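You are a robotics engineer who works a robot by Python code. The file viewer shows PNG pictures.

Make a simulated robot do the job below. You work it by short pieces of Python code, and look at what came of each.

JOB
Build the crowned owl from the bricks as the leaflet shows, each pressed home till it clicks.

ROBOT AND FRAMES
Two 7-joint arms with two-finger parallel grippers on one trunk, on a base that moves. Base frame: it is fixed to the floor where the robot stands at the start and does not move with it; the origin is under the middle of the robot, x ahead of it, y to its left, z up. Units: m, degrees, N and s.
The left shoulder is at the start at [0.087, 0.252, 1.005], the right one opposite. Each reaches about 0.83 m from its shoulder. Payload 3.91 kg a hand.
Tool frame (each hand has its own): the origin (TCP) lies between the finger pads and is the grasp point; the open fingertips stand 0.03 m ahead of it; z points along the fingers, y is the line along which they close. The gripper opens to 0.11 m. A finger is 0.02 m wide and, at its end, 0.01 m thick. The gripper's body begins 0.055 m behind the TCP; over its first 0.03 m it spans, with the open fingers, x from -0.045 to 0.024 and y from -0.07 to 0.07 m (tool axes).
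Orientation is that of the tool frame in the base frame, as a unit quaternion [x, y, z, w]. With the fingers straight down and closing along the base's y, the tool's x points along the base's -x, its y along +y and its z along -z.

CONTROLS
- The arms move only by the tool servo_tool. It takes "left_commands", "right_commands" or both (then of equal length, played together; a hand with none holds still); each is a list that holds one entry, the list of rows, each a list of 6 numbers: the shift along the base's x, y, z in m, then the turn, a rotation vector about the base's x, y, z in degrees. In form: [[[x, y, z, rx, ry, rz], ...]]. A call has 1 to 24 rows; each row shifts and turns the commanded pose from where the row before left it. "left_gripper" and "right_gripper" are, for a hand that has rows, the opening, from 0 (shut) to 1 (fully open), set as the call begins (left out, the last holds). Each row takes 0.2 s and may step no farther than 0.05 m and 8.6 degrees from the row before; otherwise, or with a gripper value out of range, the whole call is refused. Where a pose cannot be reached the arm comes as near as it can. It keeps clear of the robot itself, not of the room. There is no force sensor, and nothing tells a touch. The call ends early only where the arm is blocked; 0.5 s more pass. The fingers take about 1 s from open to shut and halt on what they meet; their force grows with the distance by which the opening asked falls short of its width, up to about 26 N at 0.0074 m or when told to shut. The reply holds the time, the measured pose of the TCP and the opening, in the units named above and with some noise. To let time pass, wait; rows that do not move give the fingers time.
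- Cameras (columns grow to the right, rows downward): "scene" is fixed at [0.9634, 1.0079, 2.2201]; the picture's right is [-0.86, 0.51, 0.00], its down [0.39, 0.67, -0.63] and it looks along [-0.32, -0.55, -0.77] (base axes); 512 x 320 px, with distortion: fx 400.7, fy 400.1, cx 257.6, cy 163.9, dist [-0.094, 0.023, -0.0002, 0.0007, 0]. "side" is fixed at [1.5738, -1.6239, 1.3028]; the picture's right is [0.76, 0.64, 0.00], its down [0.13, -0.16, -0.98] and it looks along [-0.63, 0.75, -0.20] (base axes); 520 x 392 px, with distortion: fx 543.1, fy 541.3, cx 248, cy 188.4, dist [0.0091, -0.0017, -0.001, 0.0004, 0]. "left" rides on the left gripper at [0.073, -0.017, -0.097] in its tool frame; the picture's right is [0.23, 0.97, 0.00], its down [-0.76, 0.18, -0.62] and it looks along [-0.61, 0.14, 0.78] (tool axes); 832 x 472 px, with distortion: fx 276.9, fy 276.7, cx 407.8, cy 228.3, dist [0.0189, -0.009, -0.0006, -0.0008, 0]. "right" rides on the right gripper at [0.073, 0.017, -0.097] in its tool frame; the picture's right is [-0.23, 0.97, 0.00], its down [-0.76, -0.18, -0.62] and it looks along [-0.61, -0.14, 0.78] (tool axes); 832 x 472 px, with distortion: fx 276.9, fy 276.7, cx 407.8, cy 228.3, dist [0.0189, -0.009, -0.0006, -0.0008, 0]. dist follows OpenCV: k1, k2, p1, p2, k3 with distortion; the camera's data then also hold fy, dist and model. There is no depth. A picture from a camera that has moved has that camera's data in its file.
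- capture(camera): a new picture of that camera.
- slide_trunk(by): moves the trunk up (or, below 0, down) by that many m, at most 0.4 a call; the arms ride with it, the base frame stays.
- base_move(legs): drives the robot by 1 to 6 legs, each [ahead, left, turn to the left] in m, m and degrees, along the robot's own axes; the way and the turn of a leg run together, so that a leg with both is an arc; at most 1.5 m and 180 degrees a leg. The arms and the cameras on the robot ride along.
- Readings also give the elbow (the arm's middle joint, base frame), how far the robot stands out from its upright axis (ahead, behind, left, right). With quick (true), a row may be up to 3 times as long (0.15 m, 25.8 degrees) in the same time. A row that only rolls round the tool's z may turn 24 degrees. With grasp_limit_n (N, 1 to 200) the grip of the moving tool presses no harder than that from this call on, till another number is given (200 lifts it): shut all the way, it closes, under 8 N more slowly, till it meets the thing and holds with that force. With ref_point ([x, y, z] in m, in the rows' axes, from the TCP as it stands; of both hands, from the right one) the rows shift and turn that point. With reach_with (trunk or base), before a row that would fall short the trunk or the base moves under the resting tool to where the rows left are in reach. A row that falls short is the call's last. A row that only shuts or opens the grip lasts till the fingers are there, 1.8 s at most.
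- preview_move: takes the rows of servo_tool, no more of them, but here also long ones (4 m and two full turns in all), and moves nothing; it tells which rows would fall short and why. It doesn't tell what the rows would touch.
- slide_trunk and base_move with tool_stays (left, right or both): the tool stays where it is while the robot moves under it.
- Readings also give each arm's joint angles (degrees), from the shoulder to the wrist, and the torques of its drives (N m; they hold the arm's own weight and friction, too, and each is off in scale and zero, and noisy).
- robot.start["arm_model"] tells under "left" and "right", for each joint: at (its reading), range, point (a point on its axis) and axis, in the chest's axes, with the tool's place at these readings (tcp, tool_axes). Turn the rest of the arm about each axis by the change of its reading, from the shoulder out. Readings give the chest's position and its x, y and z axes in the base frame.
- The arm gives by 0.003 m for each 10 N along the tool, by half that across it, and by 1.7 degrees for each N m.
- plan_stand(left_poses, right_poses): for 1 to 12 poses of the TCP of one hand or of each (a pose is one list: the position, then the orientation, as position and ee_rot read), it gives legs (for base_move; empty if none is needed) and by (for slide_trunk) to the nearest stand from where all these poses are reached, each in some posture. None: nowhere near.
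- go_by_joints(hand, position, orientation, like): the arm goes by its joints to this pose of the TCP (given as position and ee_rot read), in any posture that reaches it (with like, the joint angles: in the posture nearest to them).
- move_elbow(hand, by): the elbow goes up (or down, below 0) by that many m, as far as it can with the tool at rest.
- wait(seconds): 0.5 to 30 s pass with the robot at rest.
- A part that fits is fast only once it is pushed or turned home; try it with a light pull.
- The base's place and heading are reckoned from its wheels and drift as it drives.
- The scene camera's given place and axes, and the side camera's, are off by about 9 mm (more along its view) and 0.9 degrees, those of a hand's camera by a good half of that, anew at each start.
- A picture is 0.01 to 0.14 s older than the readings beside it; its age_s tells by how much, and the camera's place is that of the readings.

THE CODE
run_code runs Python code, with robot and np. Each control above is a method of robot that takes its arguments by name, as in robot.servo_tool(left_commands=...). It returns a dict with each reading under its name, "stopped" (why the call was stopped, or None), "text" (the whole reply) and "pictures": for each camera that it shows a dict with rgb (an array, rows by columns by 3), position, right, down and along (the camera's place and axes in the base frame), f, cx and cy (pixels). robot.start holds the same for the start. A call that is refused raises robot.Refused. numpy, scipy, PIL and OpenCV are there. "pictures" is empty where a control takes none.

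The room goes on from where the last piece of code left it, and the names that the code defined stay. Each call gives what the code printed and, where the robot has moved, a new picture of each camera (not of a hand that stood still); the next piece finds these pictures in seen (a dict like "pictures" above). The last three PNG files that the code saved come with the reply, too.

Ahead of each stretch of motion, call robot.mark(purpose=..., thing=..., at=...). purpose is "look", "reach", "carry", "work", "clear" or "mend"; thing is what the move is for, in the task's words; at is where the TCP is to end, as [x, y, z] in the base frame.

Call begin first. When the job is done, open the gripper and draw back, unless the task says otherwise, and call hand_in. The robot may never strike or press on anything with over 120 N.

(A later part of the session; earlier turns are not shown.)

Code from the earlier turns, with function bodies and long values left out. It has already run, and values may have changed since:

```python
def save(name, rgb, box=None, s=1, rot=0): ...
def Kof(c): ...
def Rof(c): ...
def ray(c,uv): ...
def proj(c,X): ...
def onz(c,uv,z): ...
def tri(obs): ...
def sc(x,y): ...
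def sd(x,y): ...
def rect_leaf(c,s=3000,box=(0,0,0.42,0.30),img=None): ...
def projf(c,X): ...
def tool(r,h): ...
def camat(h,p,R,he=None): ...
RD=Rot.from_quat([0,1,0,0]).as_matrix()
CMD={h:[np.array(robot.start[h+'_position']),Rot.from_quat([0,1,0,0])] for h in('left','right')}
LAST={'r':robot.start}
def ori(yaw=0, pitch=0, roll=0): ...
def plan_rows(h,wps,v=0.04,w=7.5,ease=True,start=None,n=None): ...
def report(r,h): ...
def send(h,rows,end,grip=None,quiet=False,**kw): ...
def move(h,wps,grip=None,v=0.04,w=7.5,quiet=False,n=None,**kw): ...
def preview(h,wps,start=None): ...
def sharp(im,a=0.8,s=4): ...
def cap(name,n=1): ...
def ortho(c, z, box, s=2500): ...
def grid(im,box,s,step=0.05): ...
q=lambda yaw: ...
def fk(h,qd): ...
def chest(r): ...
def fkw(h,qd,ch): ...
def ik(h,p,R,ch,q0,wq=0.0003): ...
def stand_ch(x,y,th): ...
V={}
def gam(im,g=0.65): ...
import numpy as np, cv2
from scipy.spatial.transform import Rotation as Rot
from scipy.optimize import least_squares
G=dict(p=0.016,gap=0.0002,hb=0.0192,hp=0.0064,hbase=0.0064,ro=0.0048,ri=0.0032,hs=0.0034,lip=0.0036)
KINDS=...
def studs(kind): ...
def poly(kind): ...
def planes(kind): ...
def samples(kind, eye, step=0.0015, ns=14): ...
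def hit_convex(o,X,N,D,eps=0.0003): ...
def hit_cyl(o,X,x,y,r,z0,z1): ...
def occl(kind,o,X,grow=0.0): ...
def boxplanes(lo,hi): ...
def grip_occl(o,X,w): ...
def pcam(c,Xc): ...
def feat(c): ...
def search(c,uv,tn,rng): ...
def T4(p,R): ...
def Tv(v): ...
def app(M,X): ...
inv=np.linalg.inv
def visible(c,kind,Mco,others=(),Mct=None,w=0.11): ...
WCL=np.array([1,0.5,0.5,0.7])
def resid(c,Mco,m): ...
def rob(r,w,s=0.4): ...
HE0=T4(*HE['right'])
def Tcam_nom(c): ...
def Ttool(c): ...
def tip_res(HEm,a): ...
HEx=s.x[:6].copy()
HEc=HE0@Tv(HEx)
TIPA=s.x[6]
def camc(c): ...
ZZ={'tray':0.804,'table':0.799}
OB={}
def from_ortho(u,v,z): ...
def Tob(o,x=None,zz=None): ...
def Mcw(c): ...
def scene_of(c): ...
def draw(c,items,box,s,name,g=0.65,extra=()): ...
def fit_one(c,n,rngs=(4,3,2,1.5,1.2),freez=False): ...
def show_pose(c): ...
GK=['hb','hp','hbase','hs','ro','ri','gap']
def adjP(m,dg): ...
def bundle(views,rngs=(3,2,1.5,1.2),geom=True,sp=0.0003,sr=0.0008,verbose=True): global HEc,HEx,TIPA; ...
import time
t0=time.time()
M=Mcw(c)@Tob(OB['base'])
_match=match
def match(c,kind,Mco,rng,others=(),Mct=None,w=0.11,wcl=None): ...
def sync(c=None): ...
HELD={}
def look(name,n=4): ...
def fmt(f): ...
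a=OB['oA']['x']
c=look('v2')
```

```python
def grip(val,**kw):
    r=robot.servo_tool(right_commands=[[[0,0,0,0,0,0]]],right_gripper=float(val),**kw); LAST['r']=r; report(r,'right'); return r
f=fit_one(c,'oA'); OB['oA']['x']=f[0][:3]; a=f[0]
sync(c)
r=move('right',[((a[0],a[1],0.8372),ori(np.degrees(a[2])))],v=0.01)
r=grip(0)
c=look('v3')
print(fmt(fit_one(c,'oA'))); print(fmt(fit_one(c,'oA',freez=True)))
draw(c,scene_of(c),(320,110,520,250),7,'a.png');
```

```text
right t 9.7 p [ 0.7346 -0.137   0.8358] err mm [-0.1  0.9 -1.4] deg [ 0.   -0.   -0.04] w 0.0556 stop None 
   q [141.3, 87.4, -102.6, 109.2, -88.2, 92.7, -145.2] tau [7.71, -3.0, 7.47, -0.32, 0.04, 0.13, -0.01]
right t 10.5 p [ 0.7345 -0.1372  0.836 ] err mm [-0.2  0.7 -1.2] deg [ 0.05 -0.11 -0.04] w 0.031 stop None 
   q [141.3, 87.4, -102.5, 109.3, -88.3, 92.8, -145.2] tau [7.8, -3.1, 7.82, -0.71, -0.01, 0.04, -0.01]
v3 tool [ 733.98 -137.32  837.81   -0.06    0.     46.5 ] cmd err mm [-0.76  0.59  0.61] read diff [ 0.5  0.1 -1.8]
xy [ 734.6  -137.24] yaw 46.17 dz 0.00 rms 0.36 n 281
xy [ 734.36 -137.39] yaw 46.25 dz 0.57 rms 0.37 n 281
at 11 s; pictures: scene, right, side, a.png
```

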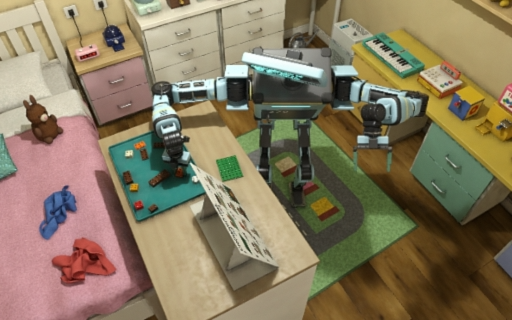

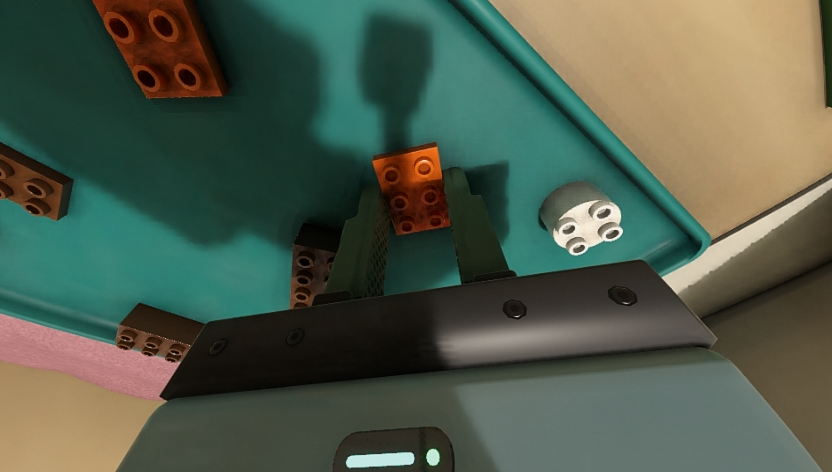

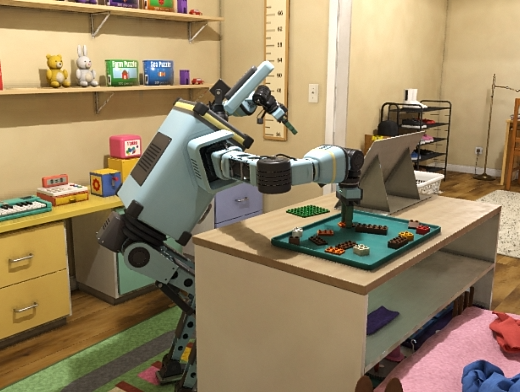

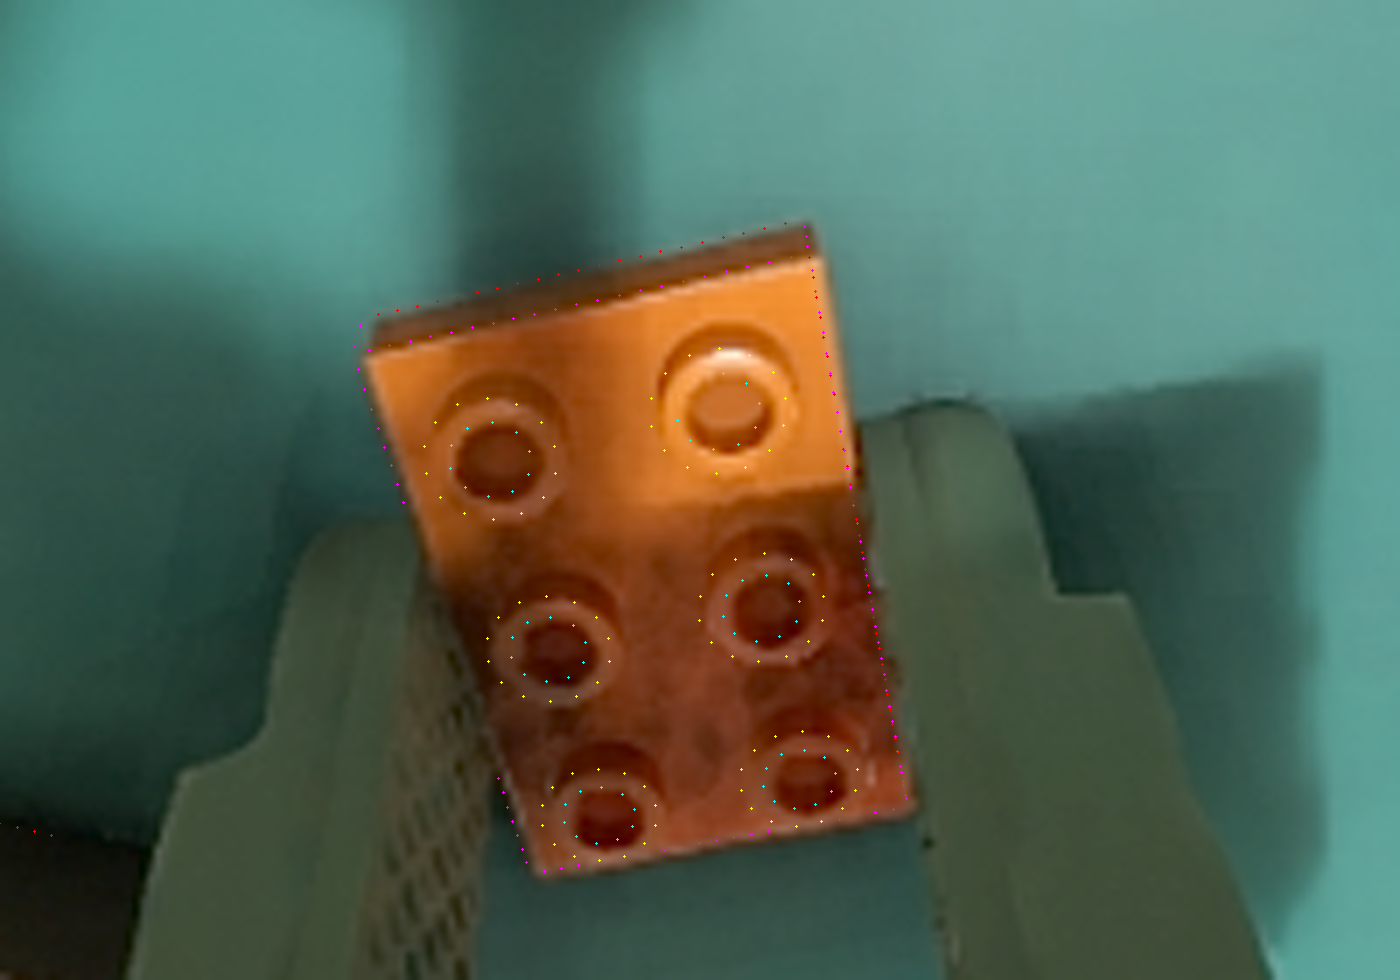

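```python
def yawof(T): return np.degrees(np.arctan2(T[1,0],T[0,0]))
def fit6(c,kind,Mt,others=(),rngs=(2.5,1.5,1.2,1.0),sig=(0.003,0.003,0.002,0.01,0.01,0.05),wcl=None):
    # pose of a piece in the tool frame; prior about Mt in the piece's own axes
    Hi=inv(HEc); x=np.zeros(6); sig=np.array(sig)
    for rg in rngs:
        m=match(c,kind,Hi@Mt@Tv(x),rg,others,Hi,c['w'],wcl=((1,0,0,0.7) if rg>2.5 and kind!='round' else wcl))
        if m is None: return None
        s=least_squares(lambda y:np.r_[rob(resid(c,Hi@Mt@Tv(y),m),m['w'],0.3*rg),y/sig],x,x_scale=[1e-3]*3+[0.02]*3); x=s.x
    r=resid(c,Hi@Mt@Tv(x),m); return Mt@Tv(x),np.sqrt(np.average(r**2,weights=m['w'])),len(r)
FL=T4(np.zeros(3),RD)
def desc(Mt):
    U=FL@Mt; return 'in tool xyz %s  rpy %s'%((Mt[:3,3]*1e3).round(2),Rot.from_matrix(U[:3,:3]).as_euler('xyz',degrees=True).round(2))
def take(n,c):
    Mt=inv(Ttool(c))@Tob(OB[n]); Mt[1,3]=0 if OB[n]['k']!='slope' else Mt[1,3]
    f=fit6(c,OB[n]['k'],Mt,rngs=(3,2,1.5,1.2,1.0)); HELD[n]=f[0]; print('held',n,desc(f[0]),round(f[1],2),f[2])
    c['obs']=[k for k in c['obs'] if k!=n]
take('oA',c)
PL,BR=0.0064,0.0192
SEAT={'oA':(-0.008,0.032,0,0),'oB':(-0.008,-0.032,0,0),'long':(0,0,PL,0),'cream':(0,0,PL+BR,0),'sR':(0,-0.032,PL+BR,0),'sL':(0,0.032,PL+BR,180),'oC':(-0.008,0,PL+2*BR,0),'pB':(0,0,2*PL+2*BR,0),'w1':(0,0.016,3*PL+2*BR,0),'w2':(0,-0.016,3*PL+2*BR,0),'pA':(0,0,3*PL+3*BR,0),'yel':(0,0,4*PL+3*BR,0)}
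def Tseat(n,turn=0,up=0):
    x,y,z,a=SEAT[n]; return T4([x,y,PL+z+up],Rot.from_euler('z',a+turn,degrees=True).as_matrix())
def smooth(p0,pts,k=0.35,it=2):
    Q=[np.array(p0,float)]+[np.array(p,float) for p in pts]
    for _ in range(it):
        N=[Q[0]]
        for i in range(1,len(Q)-1):
            a,b=Q[i-1]-Q[i],Q[i+1]-Q[i]; la,lb=np.linalg.norm(a),np.linalg.norm(b); d=min(k*la,k*lb,0.04)
            N+=[Q[i]+a/la*d,Q[i]+b/lb*d]
        Q=N+[Q[-1]]; k=0.25
    return Q
def arc(pts,yaw1,t0=0.12,t1=0.9,yaw0=None):
    p0,r0=CMD['right']; Q=smooth(p0,pts); L=np.r_[0,np.cumsum([np.linalg.norm(Q[i+1]-Q[i]) for i in range(len(Q)-1)])]
    y0=yawof(r0.as_matrix()@RD.T) if yaw0 is None else yaw0
    out=[]
    for s in np.linspace(0,1,41)[1:]:
        p=[np.interp(s*L[-1],L,[q[k] for q in Q]) for k in range(3)]; out.append((np.array(p),ori(y0+(yaw1-y0)*np.clip((s-t0)/(t1-t0),0,1))))
    return out
def go(wps,grip=None,**kw):
    rows,end=plan_rows('right',wps,kw.get('v',0.04),kw.get('w',7.5))
    if len(rows)<=24:
        r=robot.preview_move(right_commands=[rows])
    else:
        r=robot.preview_move(right_commands=[plan_rows('right',wps,0.04,7.5,False,n=24)[0]])
    if 'every row' not in r['text']: print('NOT MOVED:',r['text']); return None
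    return move('right',wps,grip,**kw)
Tg=Tob(OB['base'])@Tseat('oA',0,0.022)@inv(HELD['oA']); g=Tg[:3,3]; yw=yawof(Tg[:3,:3]@RD.T); print(g,yw)
p0=CMD['right'][0]
robot.mark(purpose='carry',thing='first orange 2x3 plate (left foot)',at=(g-[0,0,0.022]).tolist())
r=go(arc([p0+[0,0,0.06],[g[0],g[1],p0[2]+0.06],g],yw))
c=look('v4')
def items_of(c):
    it=scene_of(c); it.update({n:(OB[n]['k'],inv(HEc)@M) for n,M in HELD.items()}); return it
draw(c,items_of(c),(300,40,620,260),5,'a.png');
```

```text
held oA in tool xyz [-0.3  -0.32 32.37]  rpy [-0.11 -0.2  -0.26] 0.34 280
[ 0.5343 -0.0194  0.8599] -13.089689539538039
right t 13.2 p [ 0.5343 -0.0178  0.858 ] err mm [-0.   1.6 -1.9] deg [ 0.03  0.23 -0.24] w 0.031 stop None 
   q [136.7, 61.2, -95.9, 125.9, -83.0, 90.0, -42.8] tau [12.6, -0.83, 7.26, -1.04, 0.07, 0.07, -0.04]
v4 tool [534.05 -19.18 858.87  -0.09   0.2  -13.26] cmd err mm [-0.3   0.24 -0.99] read diff [ 0.3  1.4 -0.9]
at 13 s; pictures: scene, right, side, a.png
```

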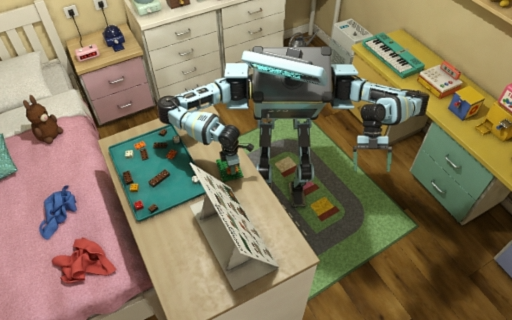

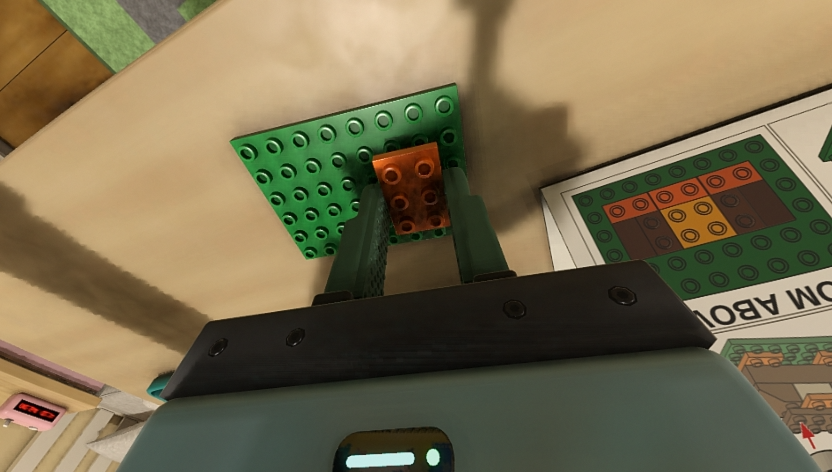

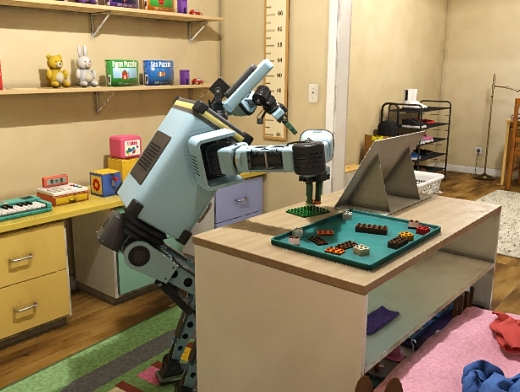

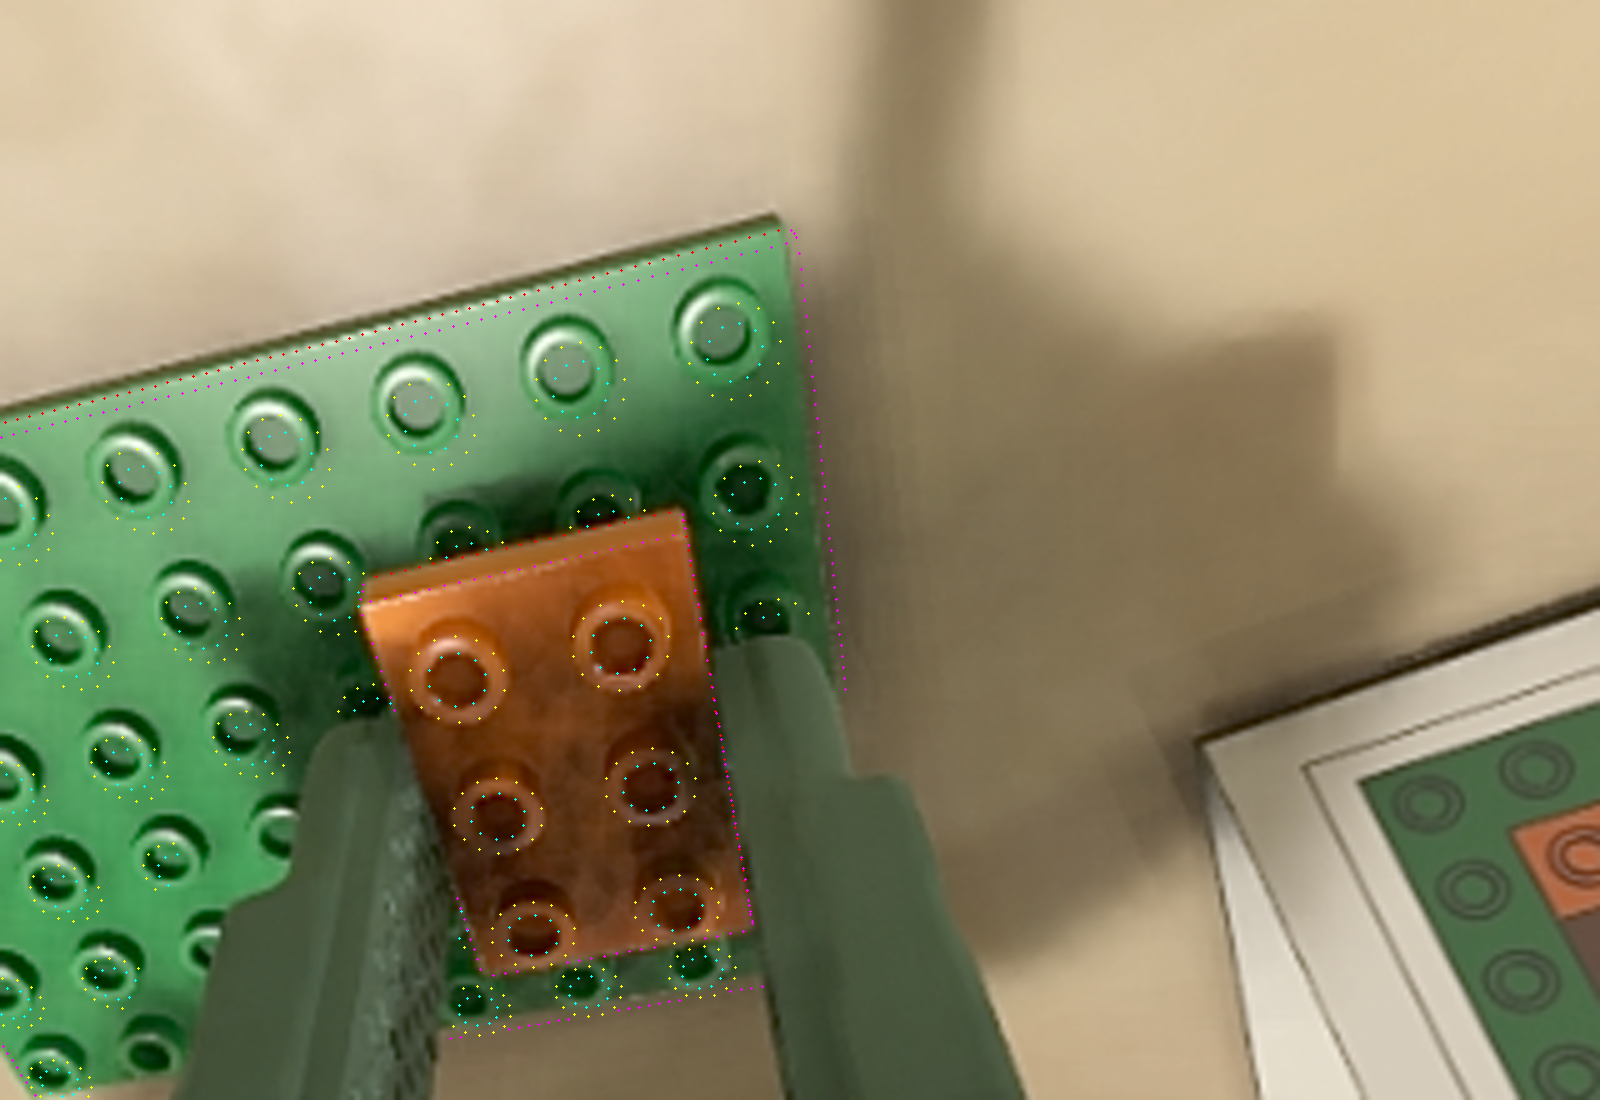

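```python
BUILT=[]   # (name, turn)
def assembly(): return [('base','base',np.eye(4))]+[(n,OB[n]['k'],Tseat(n,t)) for n,t in BUILT]
def fit_asm(c,Mt,rngs=(5,3,2,1.5,1.2,1.0),sig=(0.004,0.004,0.003,0.004,0.004,0.03),skip=(),wts=None):
    Hi=inv(HEc); x=np.zeros(6); sig=np.array(sig); A=assembly()
    held=[(OB[n]['k'],Hi@M) for n,M in HELD.items()]
    for rg in rngs:
        Mc=Hi@Mt@Tv(x); ms=[]
        for n,k,T in A:
            if n in skip: continue
            m=match(c,k,Mc@T,rg,held+[(k2,Mc@T2) for n2,k2,T2 in A if n2!=n],Hi,c['w'],wcl=(1,0,0,0.7) if rg>2.5 else None)
            if m is not None:
                if wts and n in wts: m['w']=m['w']*wts[n]
                ms.append((n,T,m))
        s=least_squares(lambda y:np.concatenate([rob(resid(c,Hi@Mt@Tv(y)@T,m),m['w'],0.3*rg) for n,T,m in ms]+[y/sig]),x,x_scale=[1e-3]*3+[0.02]*3); x=s.x
    M=Mt@Tv(x); return M,{n:(round(float(np.sqrt(np.average(resid(c,Hi@M@T,m)**2,weights=m['w']))),2),len(m['w'])) for n,T,m in ms}
def asm_items(c,Mt):
    Hi=inv(HEc); it={n:(k,Hi@Mt@T) for n,k,T in assembly()}; it.update({n:(OB[n]['k'],Hi@M) for n,M in HELD.items()}); return it
TB=Tob(OB['base'])
def rel(c,n,turn=0,refit=True,name='a.png',box=(280,60,560,270),s=5.5,Mt0=None,**kw):
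    Mt,info=fit_asm(c,inv(Ttool(c))@TB if Mt0 is None else Mt0,**kw); c['Mt']=Mt
    W=Ttool(c)@Mt; print('base in world',(W[:3,3]*1e3).round(2),Rot.from_matrix(W[:3,:3]).as_euler('xyz',degrees=True).round(2),info)
    if n in HELD:
        if refit:
            f=fit6(c,OB[n]['k'],HELD[n],[(k,inv(HEc)@Mt@T) for _,k,T in assembly()],sig=(0.002,0.001,0.001,0.01,0.01,0.02)); HELD[n]=f[0]; print('held',desc(f[0]),round(f[1],2),f[2])
        E=inv(Mt@Tseat(n,turn))@HELD[n]; c['E']=E
        print('piece off its seat mm',(E[:3,3]*1e3).round(2),'deg',Rot.from_matrix(E[:3,:3]).as_euler('xyz',degrees=True).round(2))
    if name: draw(c,asm_items(c,Mt),box,s,name)
    return Mt
Mt=rel(c,'oA',box=(220,60,500,270))
```

```text
base in world [533.02 -53.5  798.46] [ -0.04   0.06 -13.37] {'base': (0.32, 964)}
held in tool xyz [-0.12 -0.26 32.02]  rpy [-0.27 -0.13 -0.45] 0.39 283
piece off its seat mm [ 1.04  1.3  22.01] deg [-0.32  0.01 -0.35]
at 13 s; pictures: a.png
```

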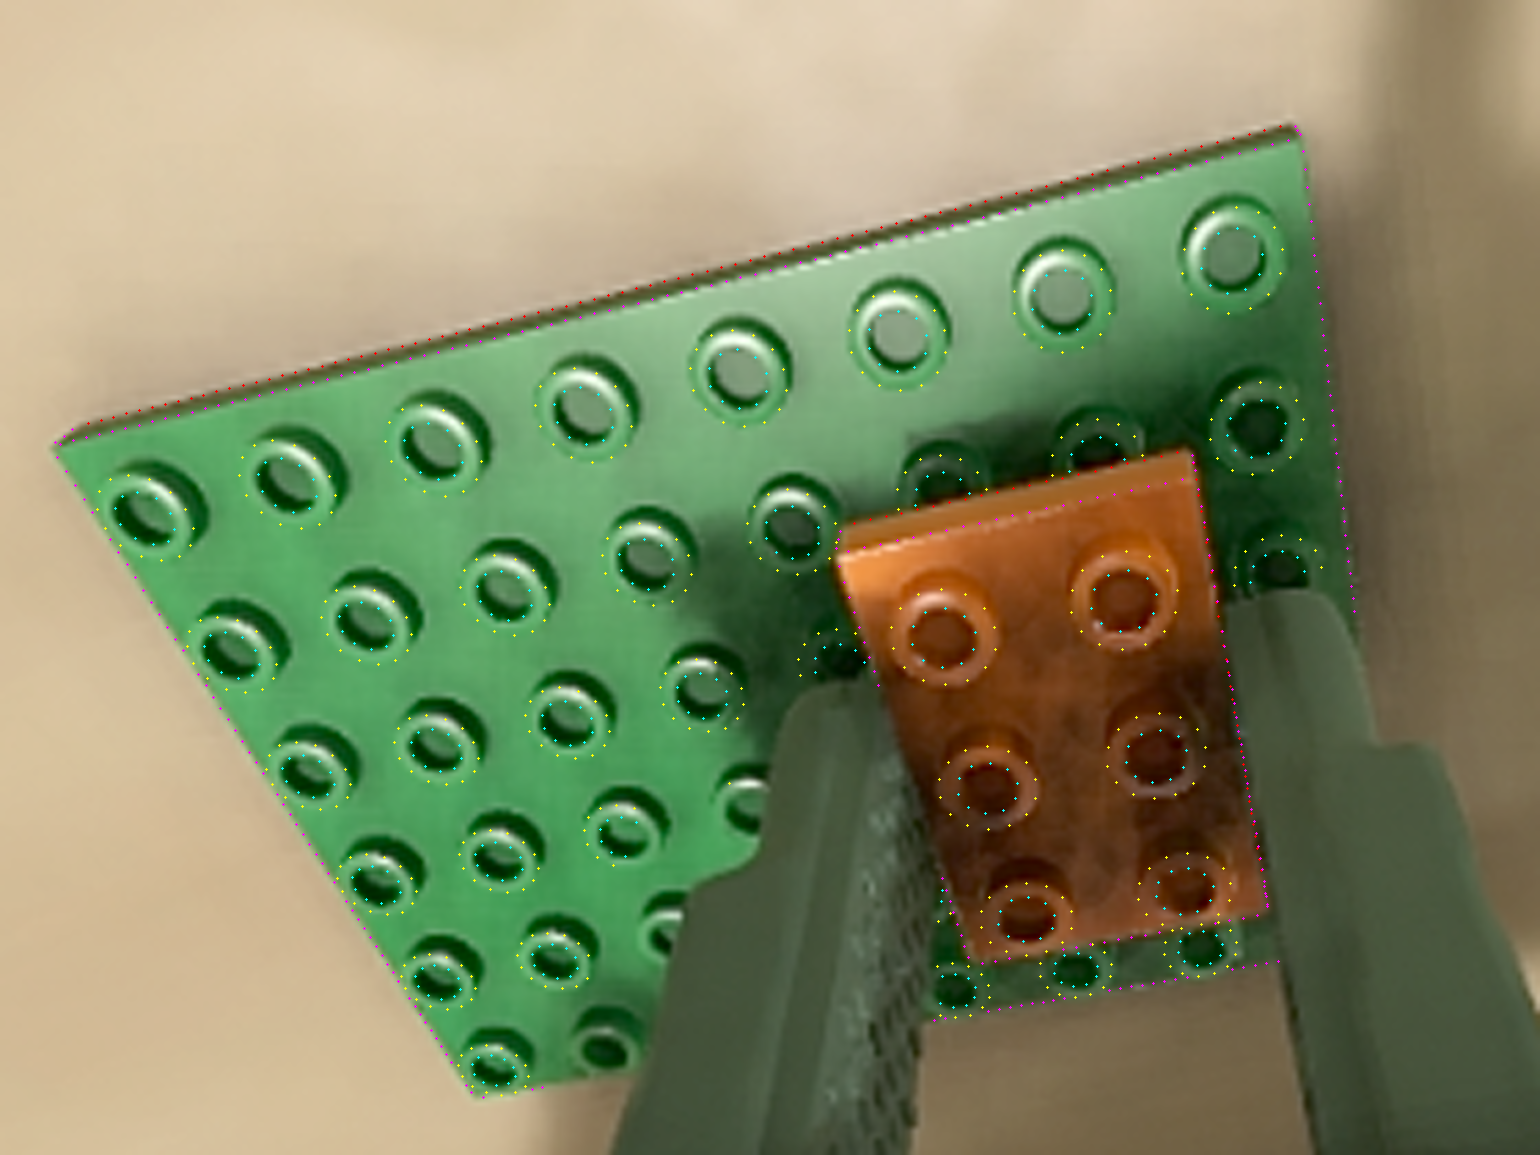

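```python
def correct(c,n,up,turn=0,yawgain=1.0,v=0.01,tilt=0.0,dxy=(0,0),**kw):
    T=Ttool(c); W=T@c['Mt']; H=T@HELD[n]
    want=W@Tseat(n,turn,up); dp=want[:3,3]-H[:3,3]+W[:3,:3]@np.r_[dxy,0]
    rv=Rot.from_matrix(want[:3,:3]@H[:3,:3].T).as_rotvec()*[tilt,tilt,yawgain]; dR=Rot.from_rotvec(rv)
    arm=H[:3,3]-T[:3,3]; dp=dp-(dR.apply(arm)-arm)
    print('step mm',(dp*1e3).round(2),'deg',np.degrees(rv).round(2))
    return move('right',[(CMD['right'][0]+dp,dR*CMD['right'][1])],v=v,**kw)
def down(d,v=0.004,**kw): return move('right',[(CMD['right'][0]-[0,0,d],None)],v=v,**kw)
TB=Ttool(c)@Mt
r=correct(c,'oA',0.006,yawgain=0.7)
c=look('v5'); Mt=rel(c,'oA',box=(220,60,500,270),rngs=(3,2,1.5,1.2,1.0))
```

```text
step mm [ -1.33  -1.03 -16.01] deg [ 0.   -0.    0.24]
right t 14.1 p [ 0.5327 -0.0194  0.842 ] err mm [-0.3  1.1 -1.9] deg [0.01 0.11 0.22] w 0.031 stop None 
   q [137.3, 61.1, -99.0, 126.7, -84.4, 87.7, -42.7] tau [11.66, -1.74, 7.27, -1.2, 0.02, 0.04, -0.03]
v5 tool [532.1  -19.15 843.47  -0.13   0.14 -12.8 ] cmd err mm [-0.91  1.3  -0.38] read diff [ 0.6 -0.3 -1.5]
base in world [533.53 -52.74 799.11] [ -0.     0.04 -13.45] {'base': (0.33, 922)}
held in tool xyz [-0.1  -0.25 31.99]  rpy [-0.4  -0.13 -0.39] 0.34 284
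piece off its seat mm [-1.18  0.01  5.96] deg [-0.54 -0.03  0.26]
at 14 s; pictures: scene, right, side, a.png
```

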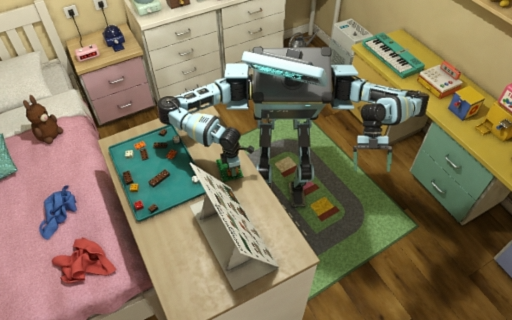

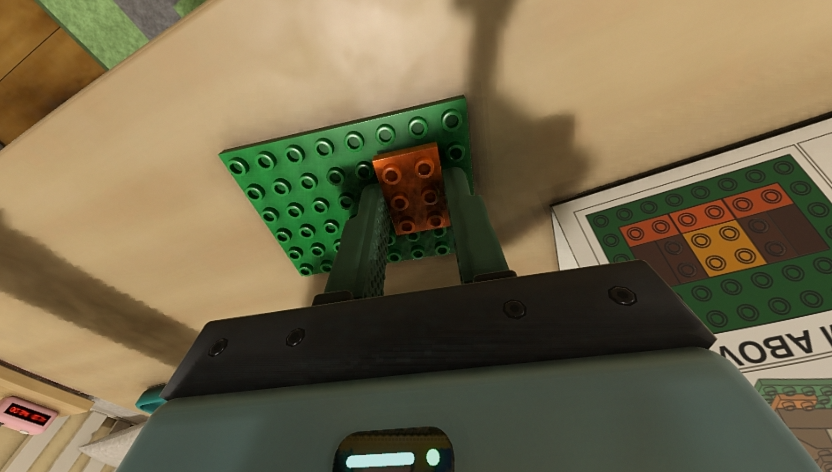

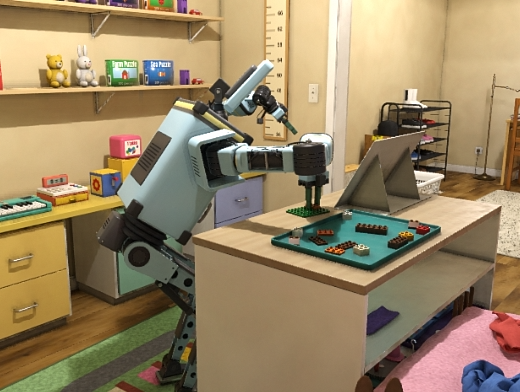

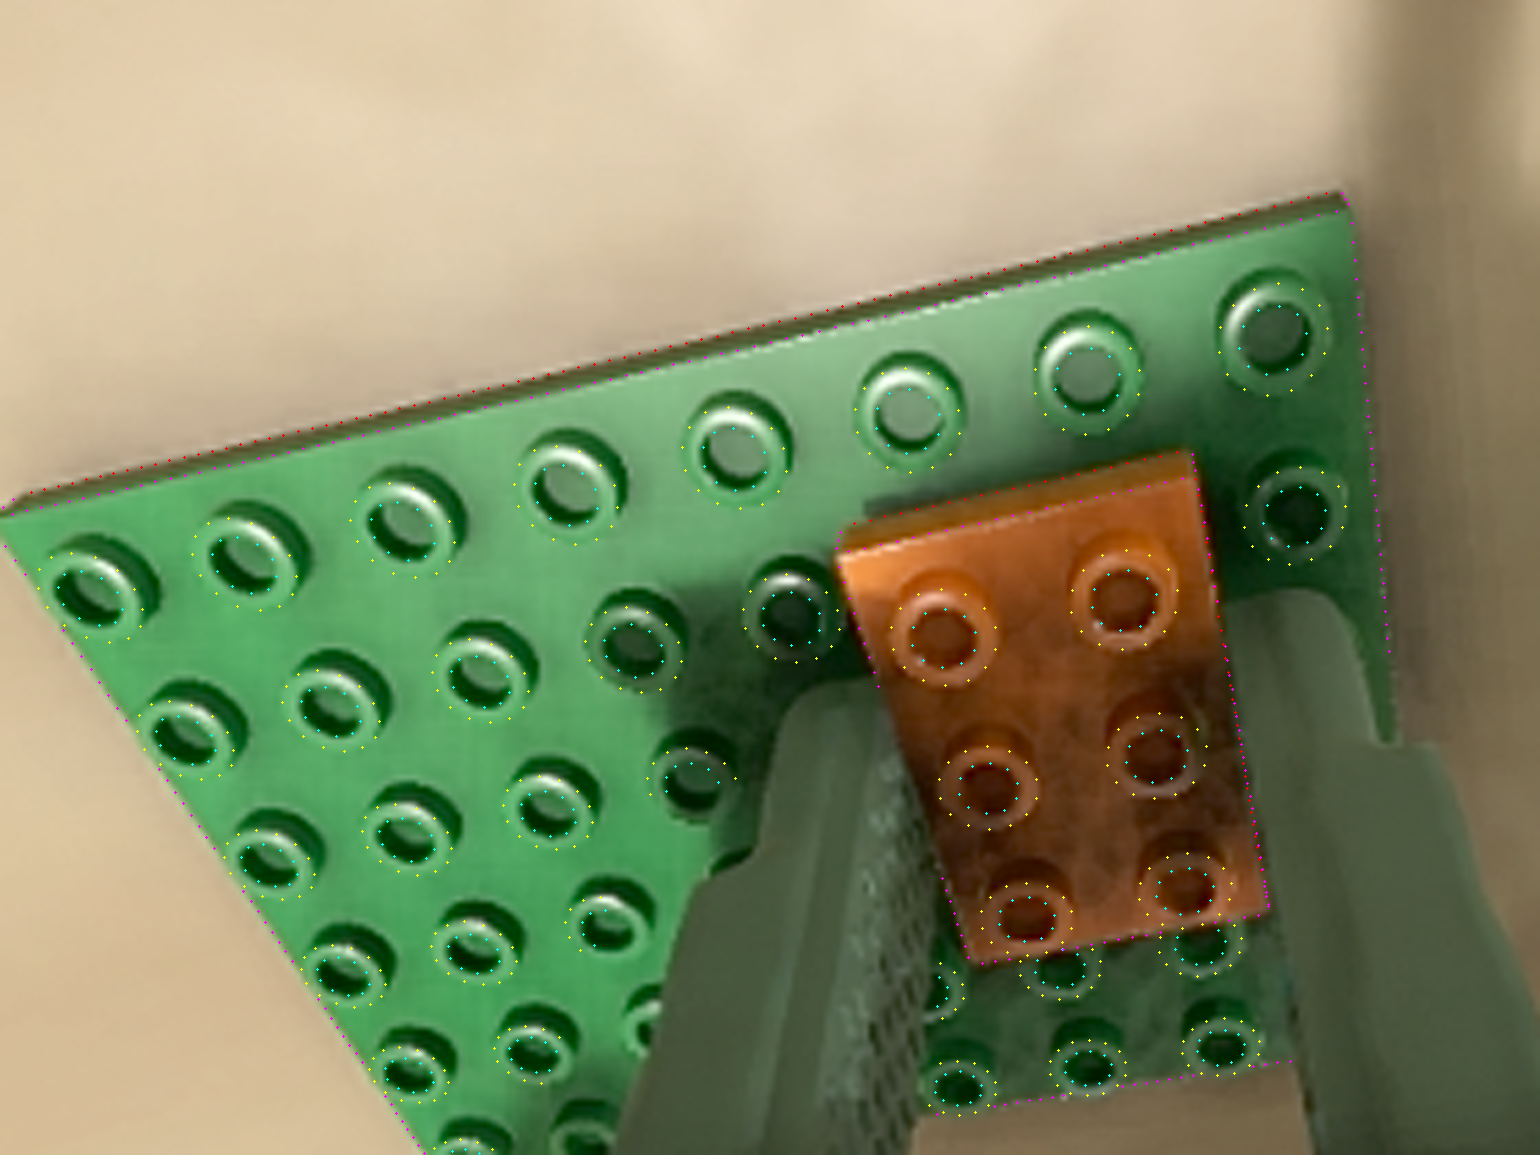

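```python
def delta(c,n,up,turn=0,yawgain=1.0,gain=1.0,tilt=0.0):
    T=Ttool(c); W=T@c['Mt']; H=T@HELD[n]
    want=W@Tseat(n,turn,up); dp=want[:3,3]-H[:3,3]; dp[:2]*=gain
    rv=Rot.from_matrix(want[:3,:3]@H[:3,:3].T).as_rotvec()*[tilt,tilt,yawgain]; dR=Rot.from_rotvec(rv)
    arm=H[:3,3]-T[:3,3]; return dp-(dR.apply(arm)-arm),dR
def rows_go(rows,grip=None,**kw):
    p,R=CMD['right']
    for q_ in rows: p=p+np.array(q_[:3]); R=Rot.from_rotvec(q_[3:],degrees=True)*R
    return send('right',[list(map(float,q_)) for q_ in rows],[p,R],grip,**kw)
dp,dR=delta(c,'oA',0.0055,yawgain=0.5,gain=0.9); print(dp)
r=rows_go([np.r_[dp,dR.as_rotvec(degrees=True)],[0,0,-0.0005,0,0,0],[0,0,-0.0015,0,0,0],[0,0,-0.0015,0,0,0]])
c=look('v6'); Mt=rel(c,'oA',box=(220,60,500,270),rngs=(3,2,1.5,1.2,1.0))
```

```text
[ 0.001  -0.0003 -0.0005]
right t 15.1 p [ 0.5335 -0.0182  0.8408] err mm [-0.5  2.5  0.9] deg [0.13 0.1  0.35] w 0.031 stop None 
   q [136.9, 61.2, -99.1, 126.6, -84.7, 87.5, -43.0] tau [10.55, -1.61, 6.15, -1.28, -0.18, -0.13, -0.01]
v6 tool [532.59 -18.19 841.93  -0.13   0.16 -12.76] cmd err mm [-1.45  2.53  2.05] read diff [ 0.9 -0.  -1.1]
base in world [533.19 -51.47 798.85] [ -0.07   0.02 -13.4 ] {'base': (0.36, 863)}
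held in tool xyz [-0.11 -0.24 31.99]  rpy [-0.47 -0.14 -0.38] 0.32 280
piece off its seat mm [-0.28 -0.08  4.73] deg [-0.53  0.01  0.25]
at 15 s; pictures: scene, side, a.png
```

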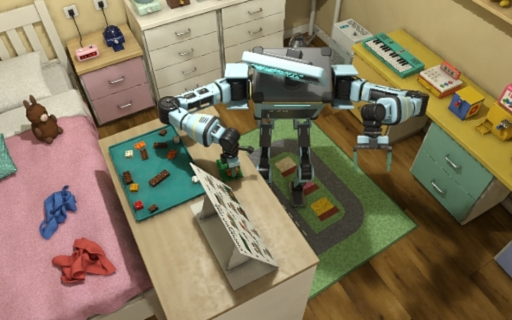

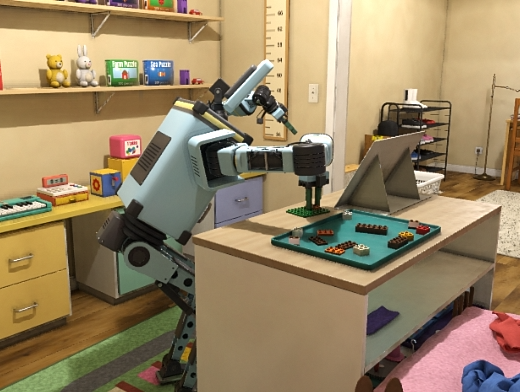

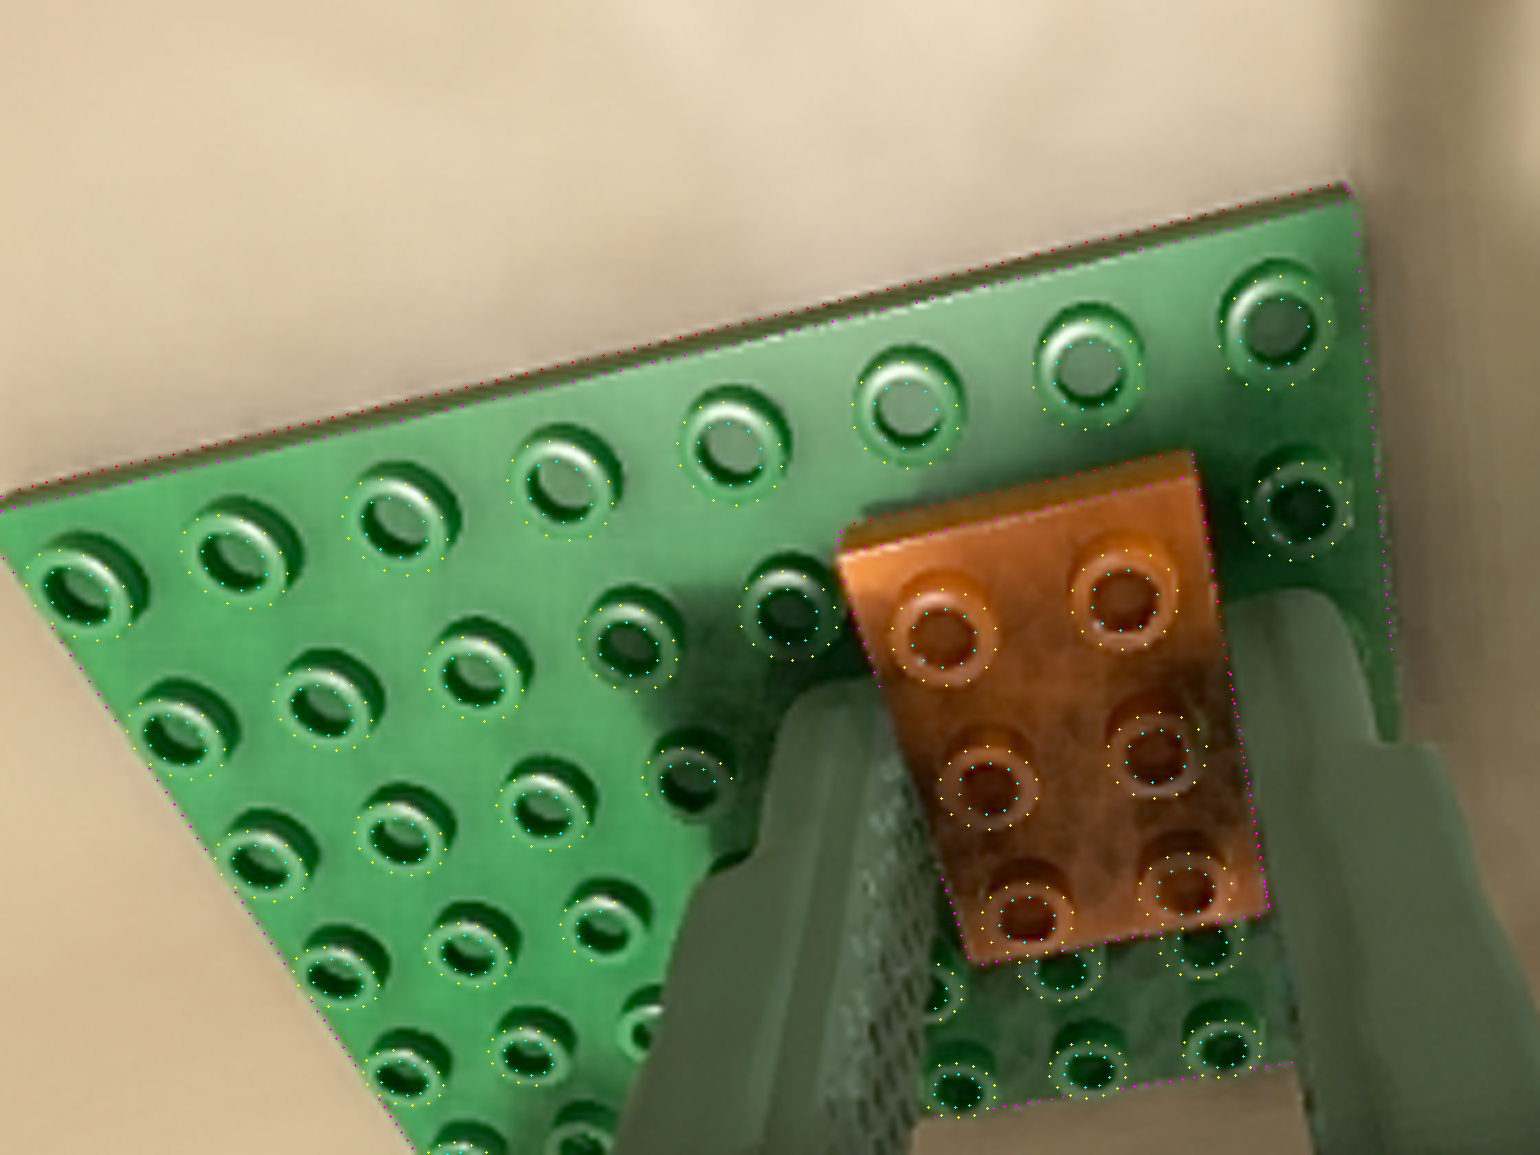

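```python
def patchshift(a,b,box):
    A=cv2.cvtColor(a['rgb'],cv2.COLOR_RGB2GRAY)[box[1]:box[3],box[0]:box[2]].astype(np.float32);B=cv2.cvtColor(b['rgb'],cv2.COLOR_RGB2GRAY)[box[1]:box[3],box[0]:box[2]].astype(np.float32)
    return np.round(cv2.phaseCorrelate(A,B,cv2.createHanningWindow(A.shape[::-1],cv2.CV_32F))[0],2)
robot.mark(purpose='work',thing='first orange 2x3 plate (left foot): press home',at=(CMD['right'][0]).tolist())
r=down(0.004,v=0.002)
c=look('v7'); Mt=rel(c,'oA',box=(220,60,500,270),rngs=(3,2,1.5,1.2,1.0))
print(patchshift(V['v5'],V['v6'],(560,170,680,250)),patchshift(V['v6'],V['v7'],(560,170,680,250)))
```

```text
right t 16.0 p [ 0.5335 -0.0182  0.8408] err mm [-0.5  2.5  4.9] deg [0.13 0.1  0.35] w 0.031 stop None 
   q [136.8, 61.3, -99.0, 126.5, -84.8, 87.5, -43.0] tau [7.06, -0.52, 3.52, -1.35, -0.27, 0.08, -0.05]
v7 tool [532.6  -18.12 841.92  -0.09   0.17 -12.76] cmd err mm [-1.44  2.59  6.03] read diff [ 0.9 -0.1 -1.1]
base in world [533.21 -51.49 798.72] [ -0.08   0.04 -13.4 ] {'base': (0.49, 849)}
held in tool xyz [-0.11 -0.25 32.  ]  rpy [-0.53 -0.14 -0.4 ] 0.31 280
piece off its seat mm [-0.31  0.    4.84] deg [-0.54 -0.01  0.24]
[ 1.45 -0.17] [-0.21  0.04]
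at 16 s; pictures: scene, side, a.png
```

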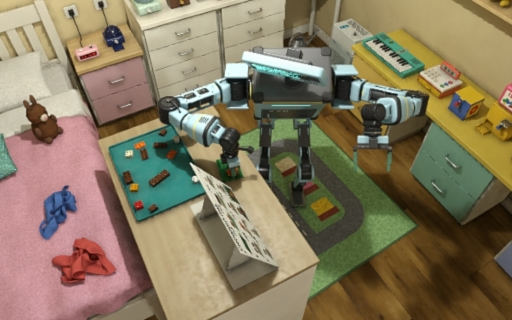

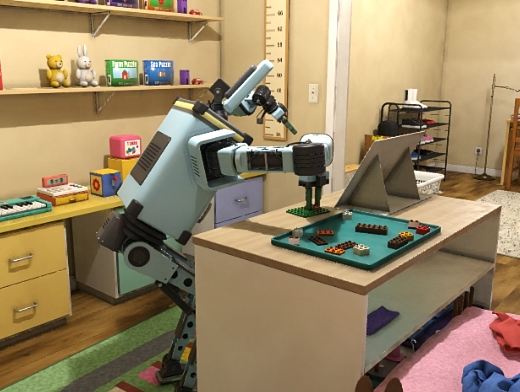

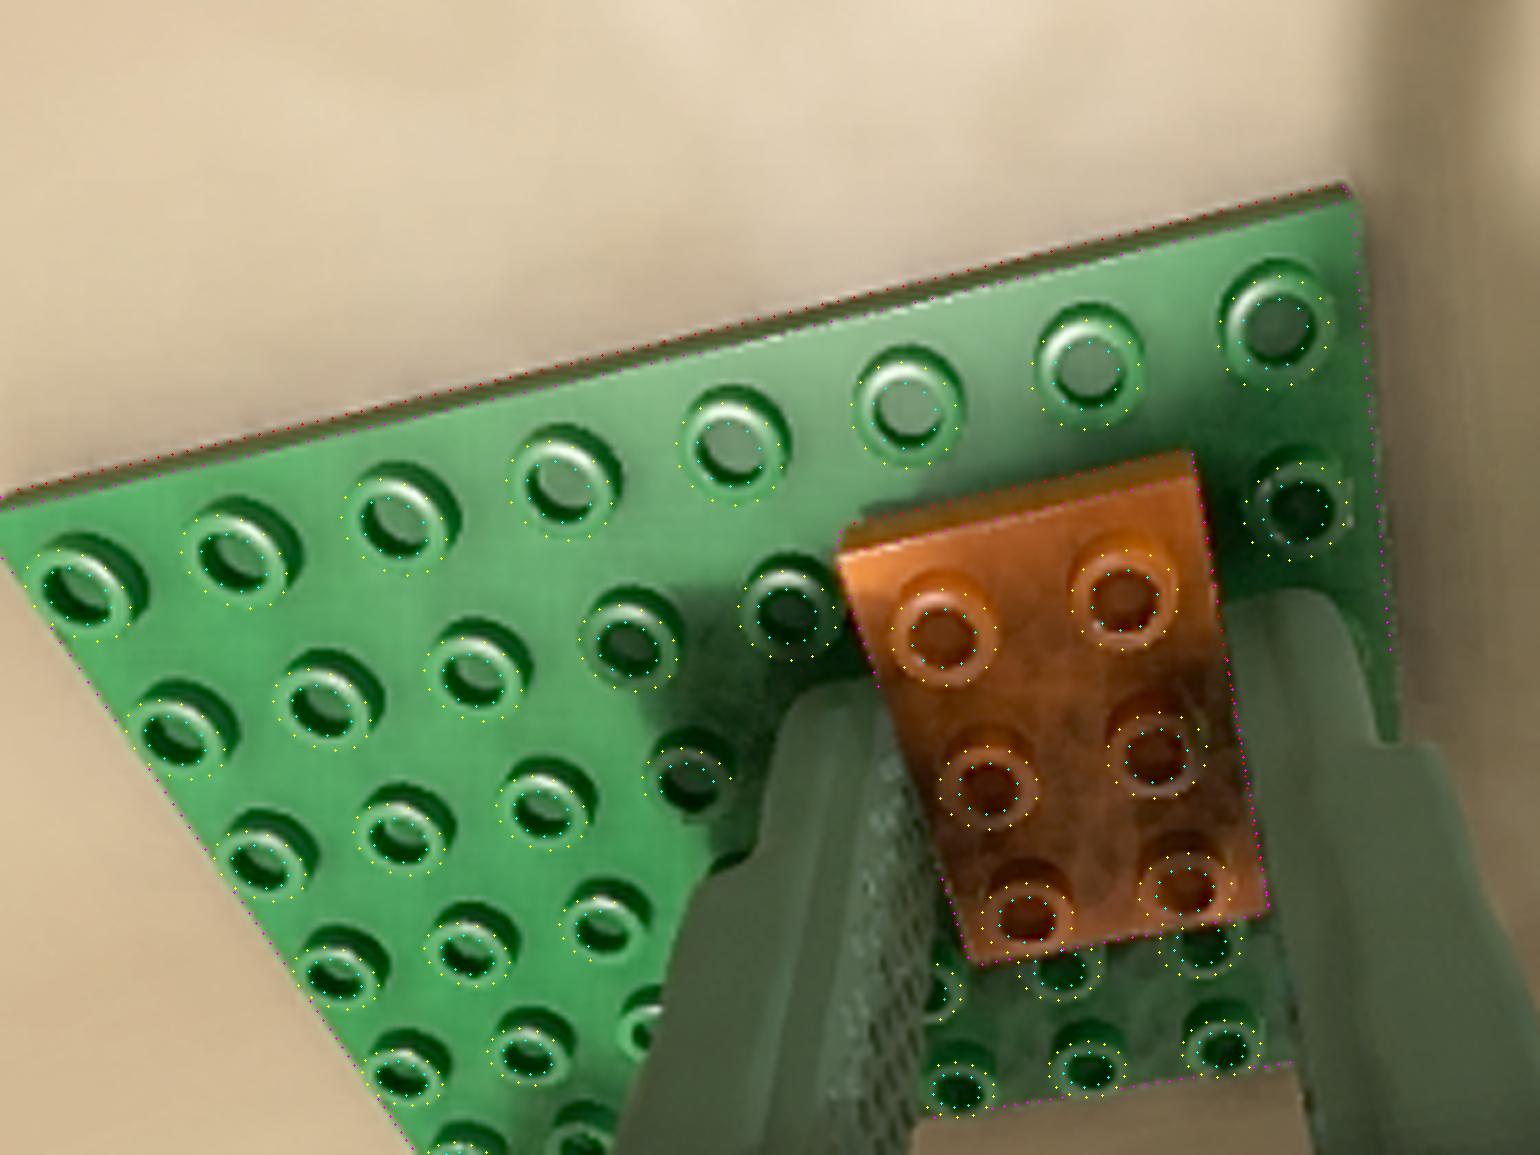

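```python
def force(tau,tau0,qd=None):
    r=LAST['r']; p,R,pts,axs=fkw('right',qd or r['right_joint angles'],chest(r))
    tip=p+R@[0,0,0.03]; J=np.array([np.cross(axs[i],tip-pts[i]) for i in range(7)])
    d=np.array(tau0)-np.array(tau); sg=np.array([.5,.5,.4,.2,.1,.1,.05])
    F=np.linalg.lstsq(J/sg[:,None],d/sg,rcond=None)[0]; return F.round(1)
print(force(V['v6']['tau'],V['v5']['tau']),force(V['v7']['tau'],V['v5']['tau']))
r=down(0.004,v=0.002)
c=look('v8'); Mt=rel(c,'oA',box=(220,60,500,270),rngs=(4,3,2,1.5,1.2,1.0)); print(force(c['tau'],V['v5']['tau']))
```

```text
[-0.3 -1.1  4.3] [-1.4 -0.5 13.5]
right t 16.9 p [ 0.5334 -0.0181  0.8408] err mm [-0.6  2.6  8.9] deg [0.   0.   0.23] w 0.031 stop None 
   q [136.7, 61.1, -98.9, 126.5, -85.0, 87.7, -42.9] tau [3.99, -2.24, 1.06, -0.85, -0.2, -0.73, 0.29]
v8 tool [532.75 -19.29 842.15  -0.06  -0.02 -12.71] cmd err mm [-1.29  1.42 10.26] read diff [ 0.7  1.2 -1.3]
base in world [533.45 -52.33 799.38] [ -0.05   0.07 -13.36] {'base': (0.33, 926)}
held in tool xyz [-0.1  -0.26 31.98]  rpy [-0.6  -0.13 -0.42] 0.33 282
piece off its seat mm [-0.21 -0.31  4.41] deg [-0.61 -0.22  0.22]
[ 1.  -3.4 23.8]
at 17 s; pictures: scene, side, a.png
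```

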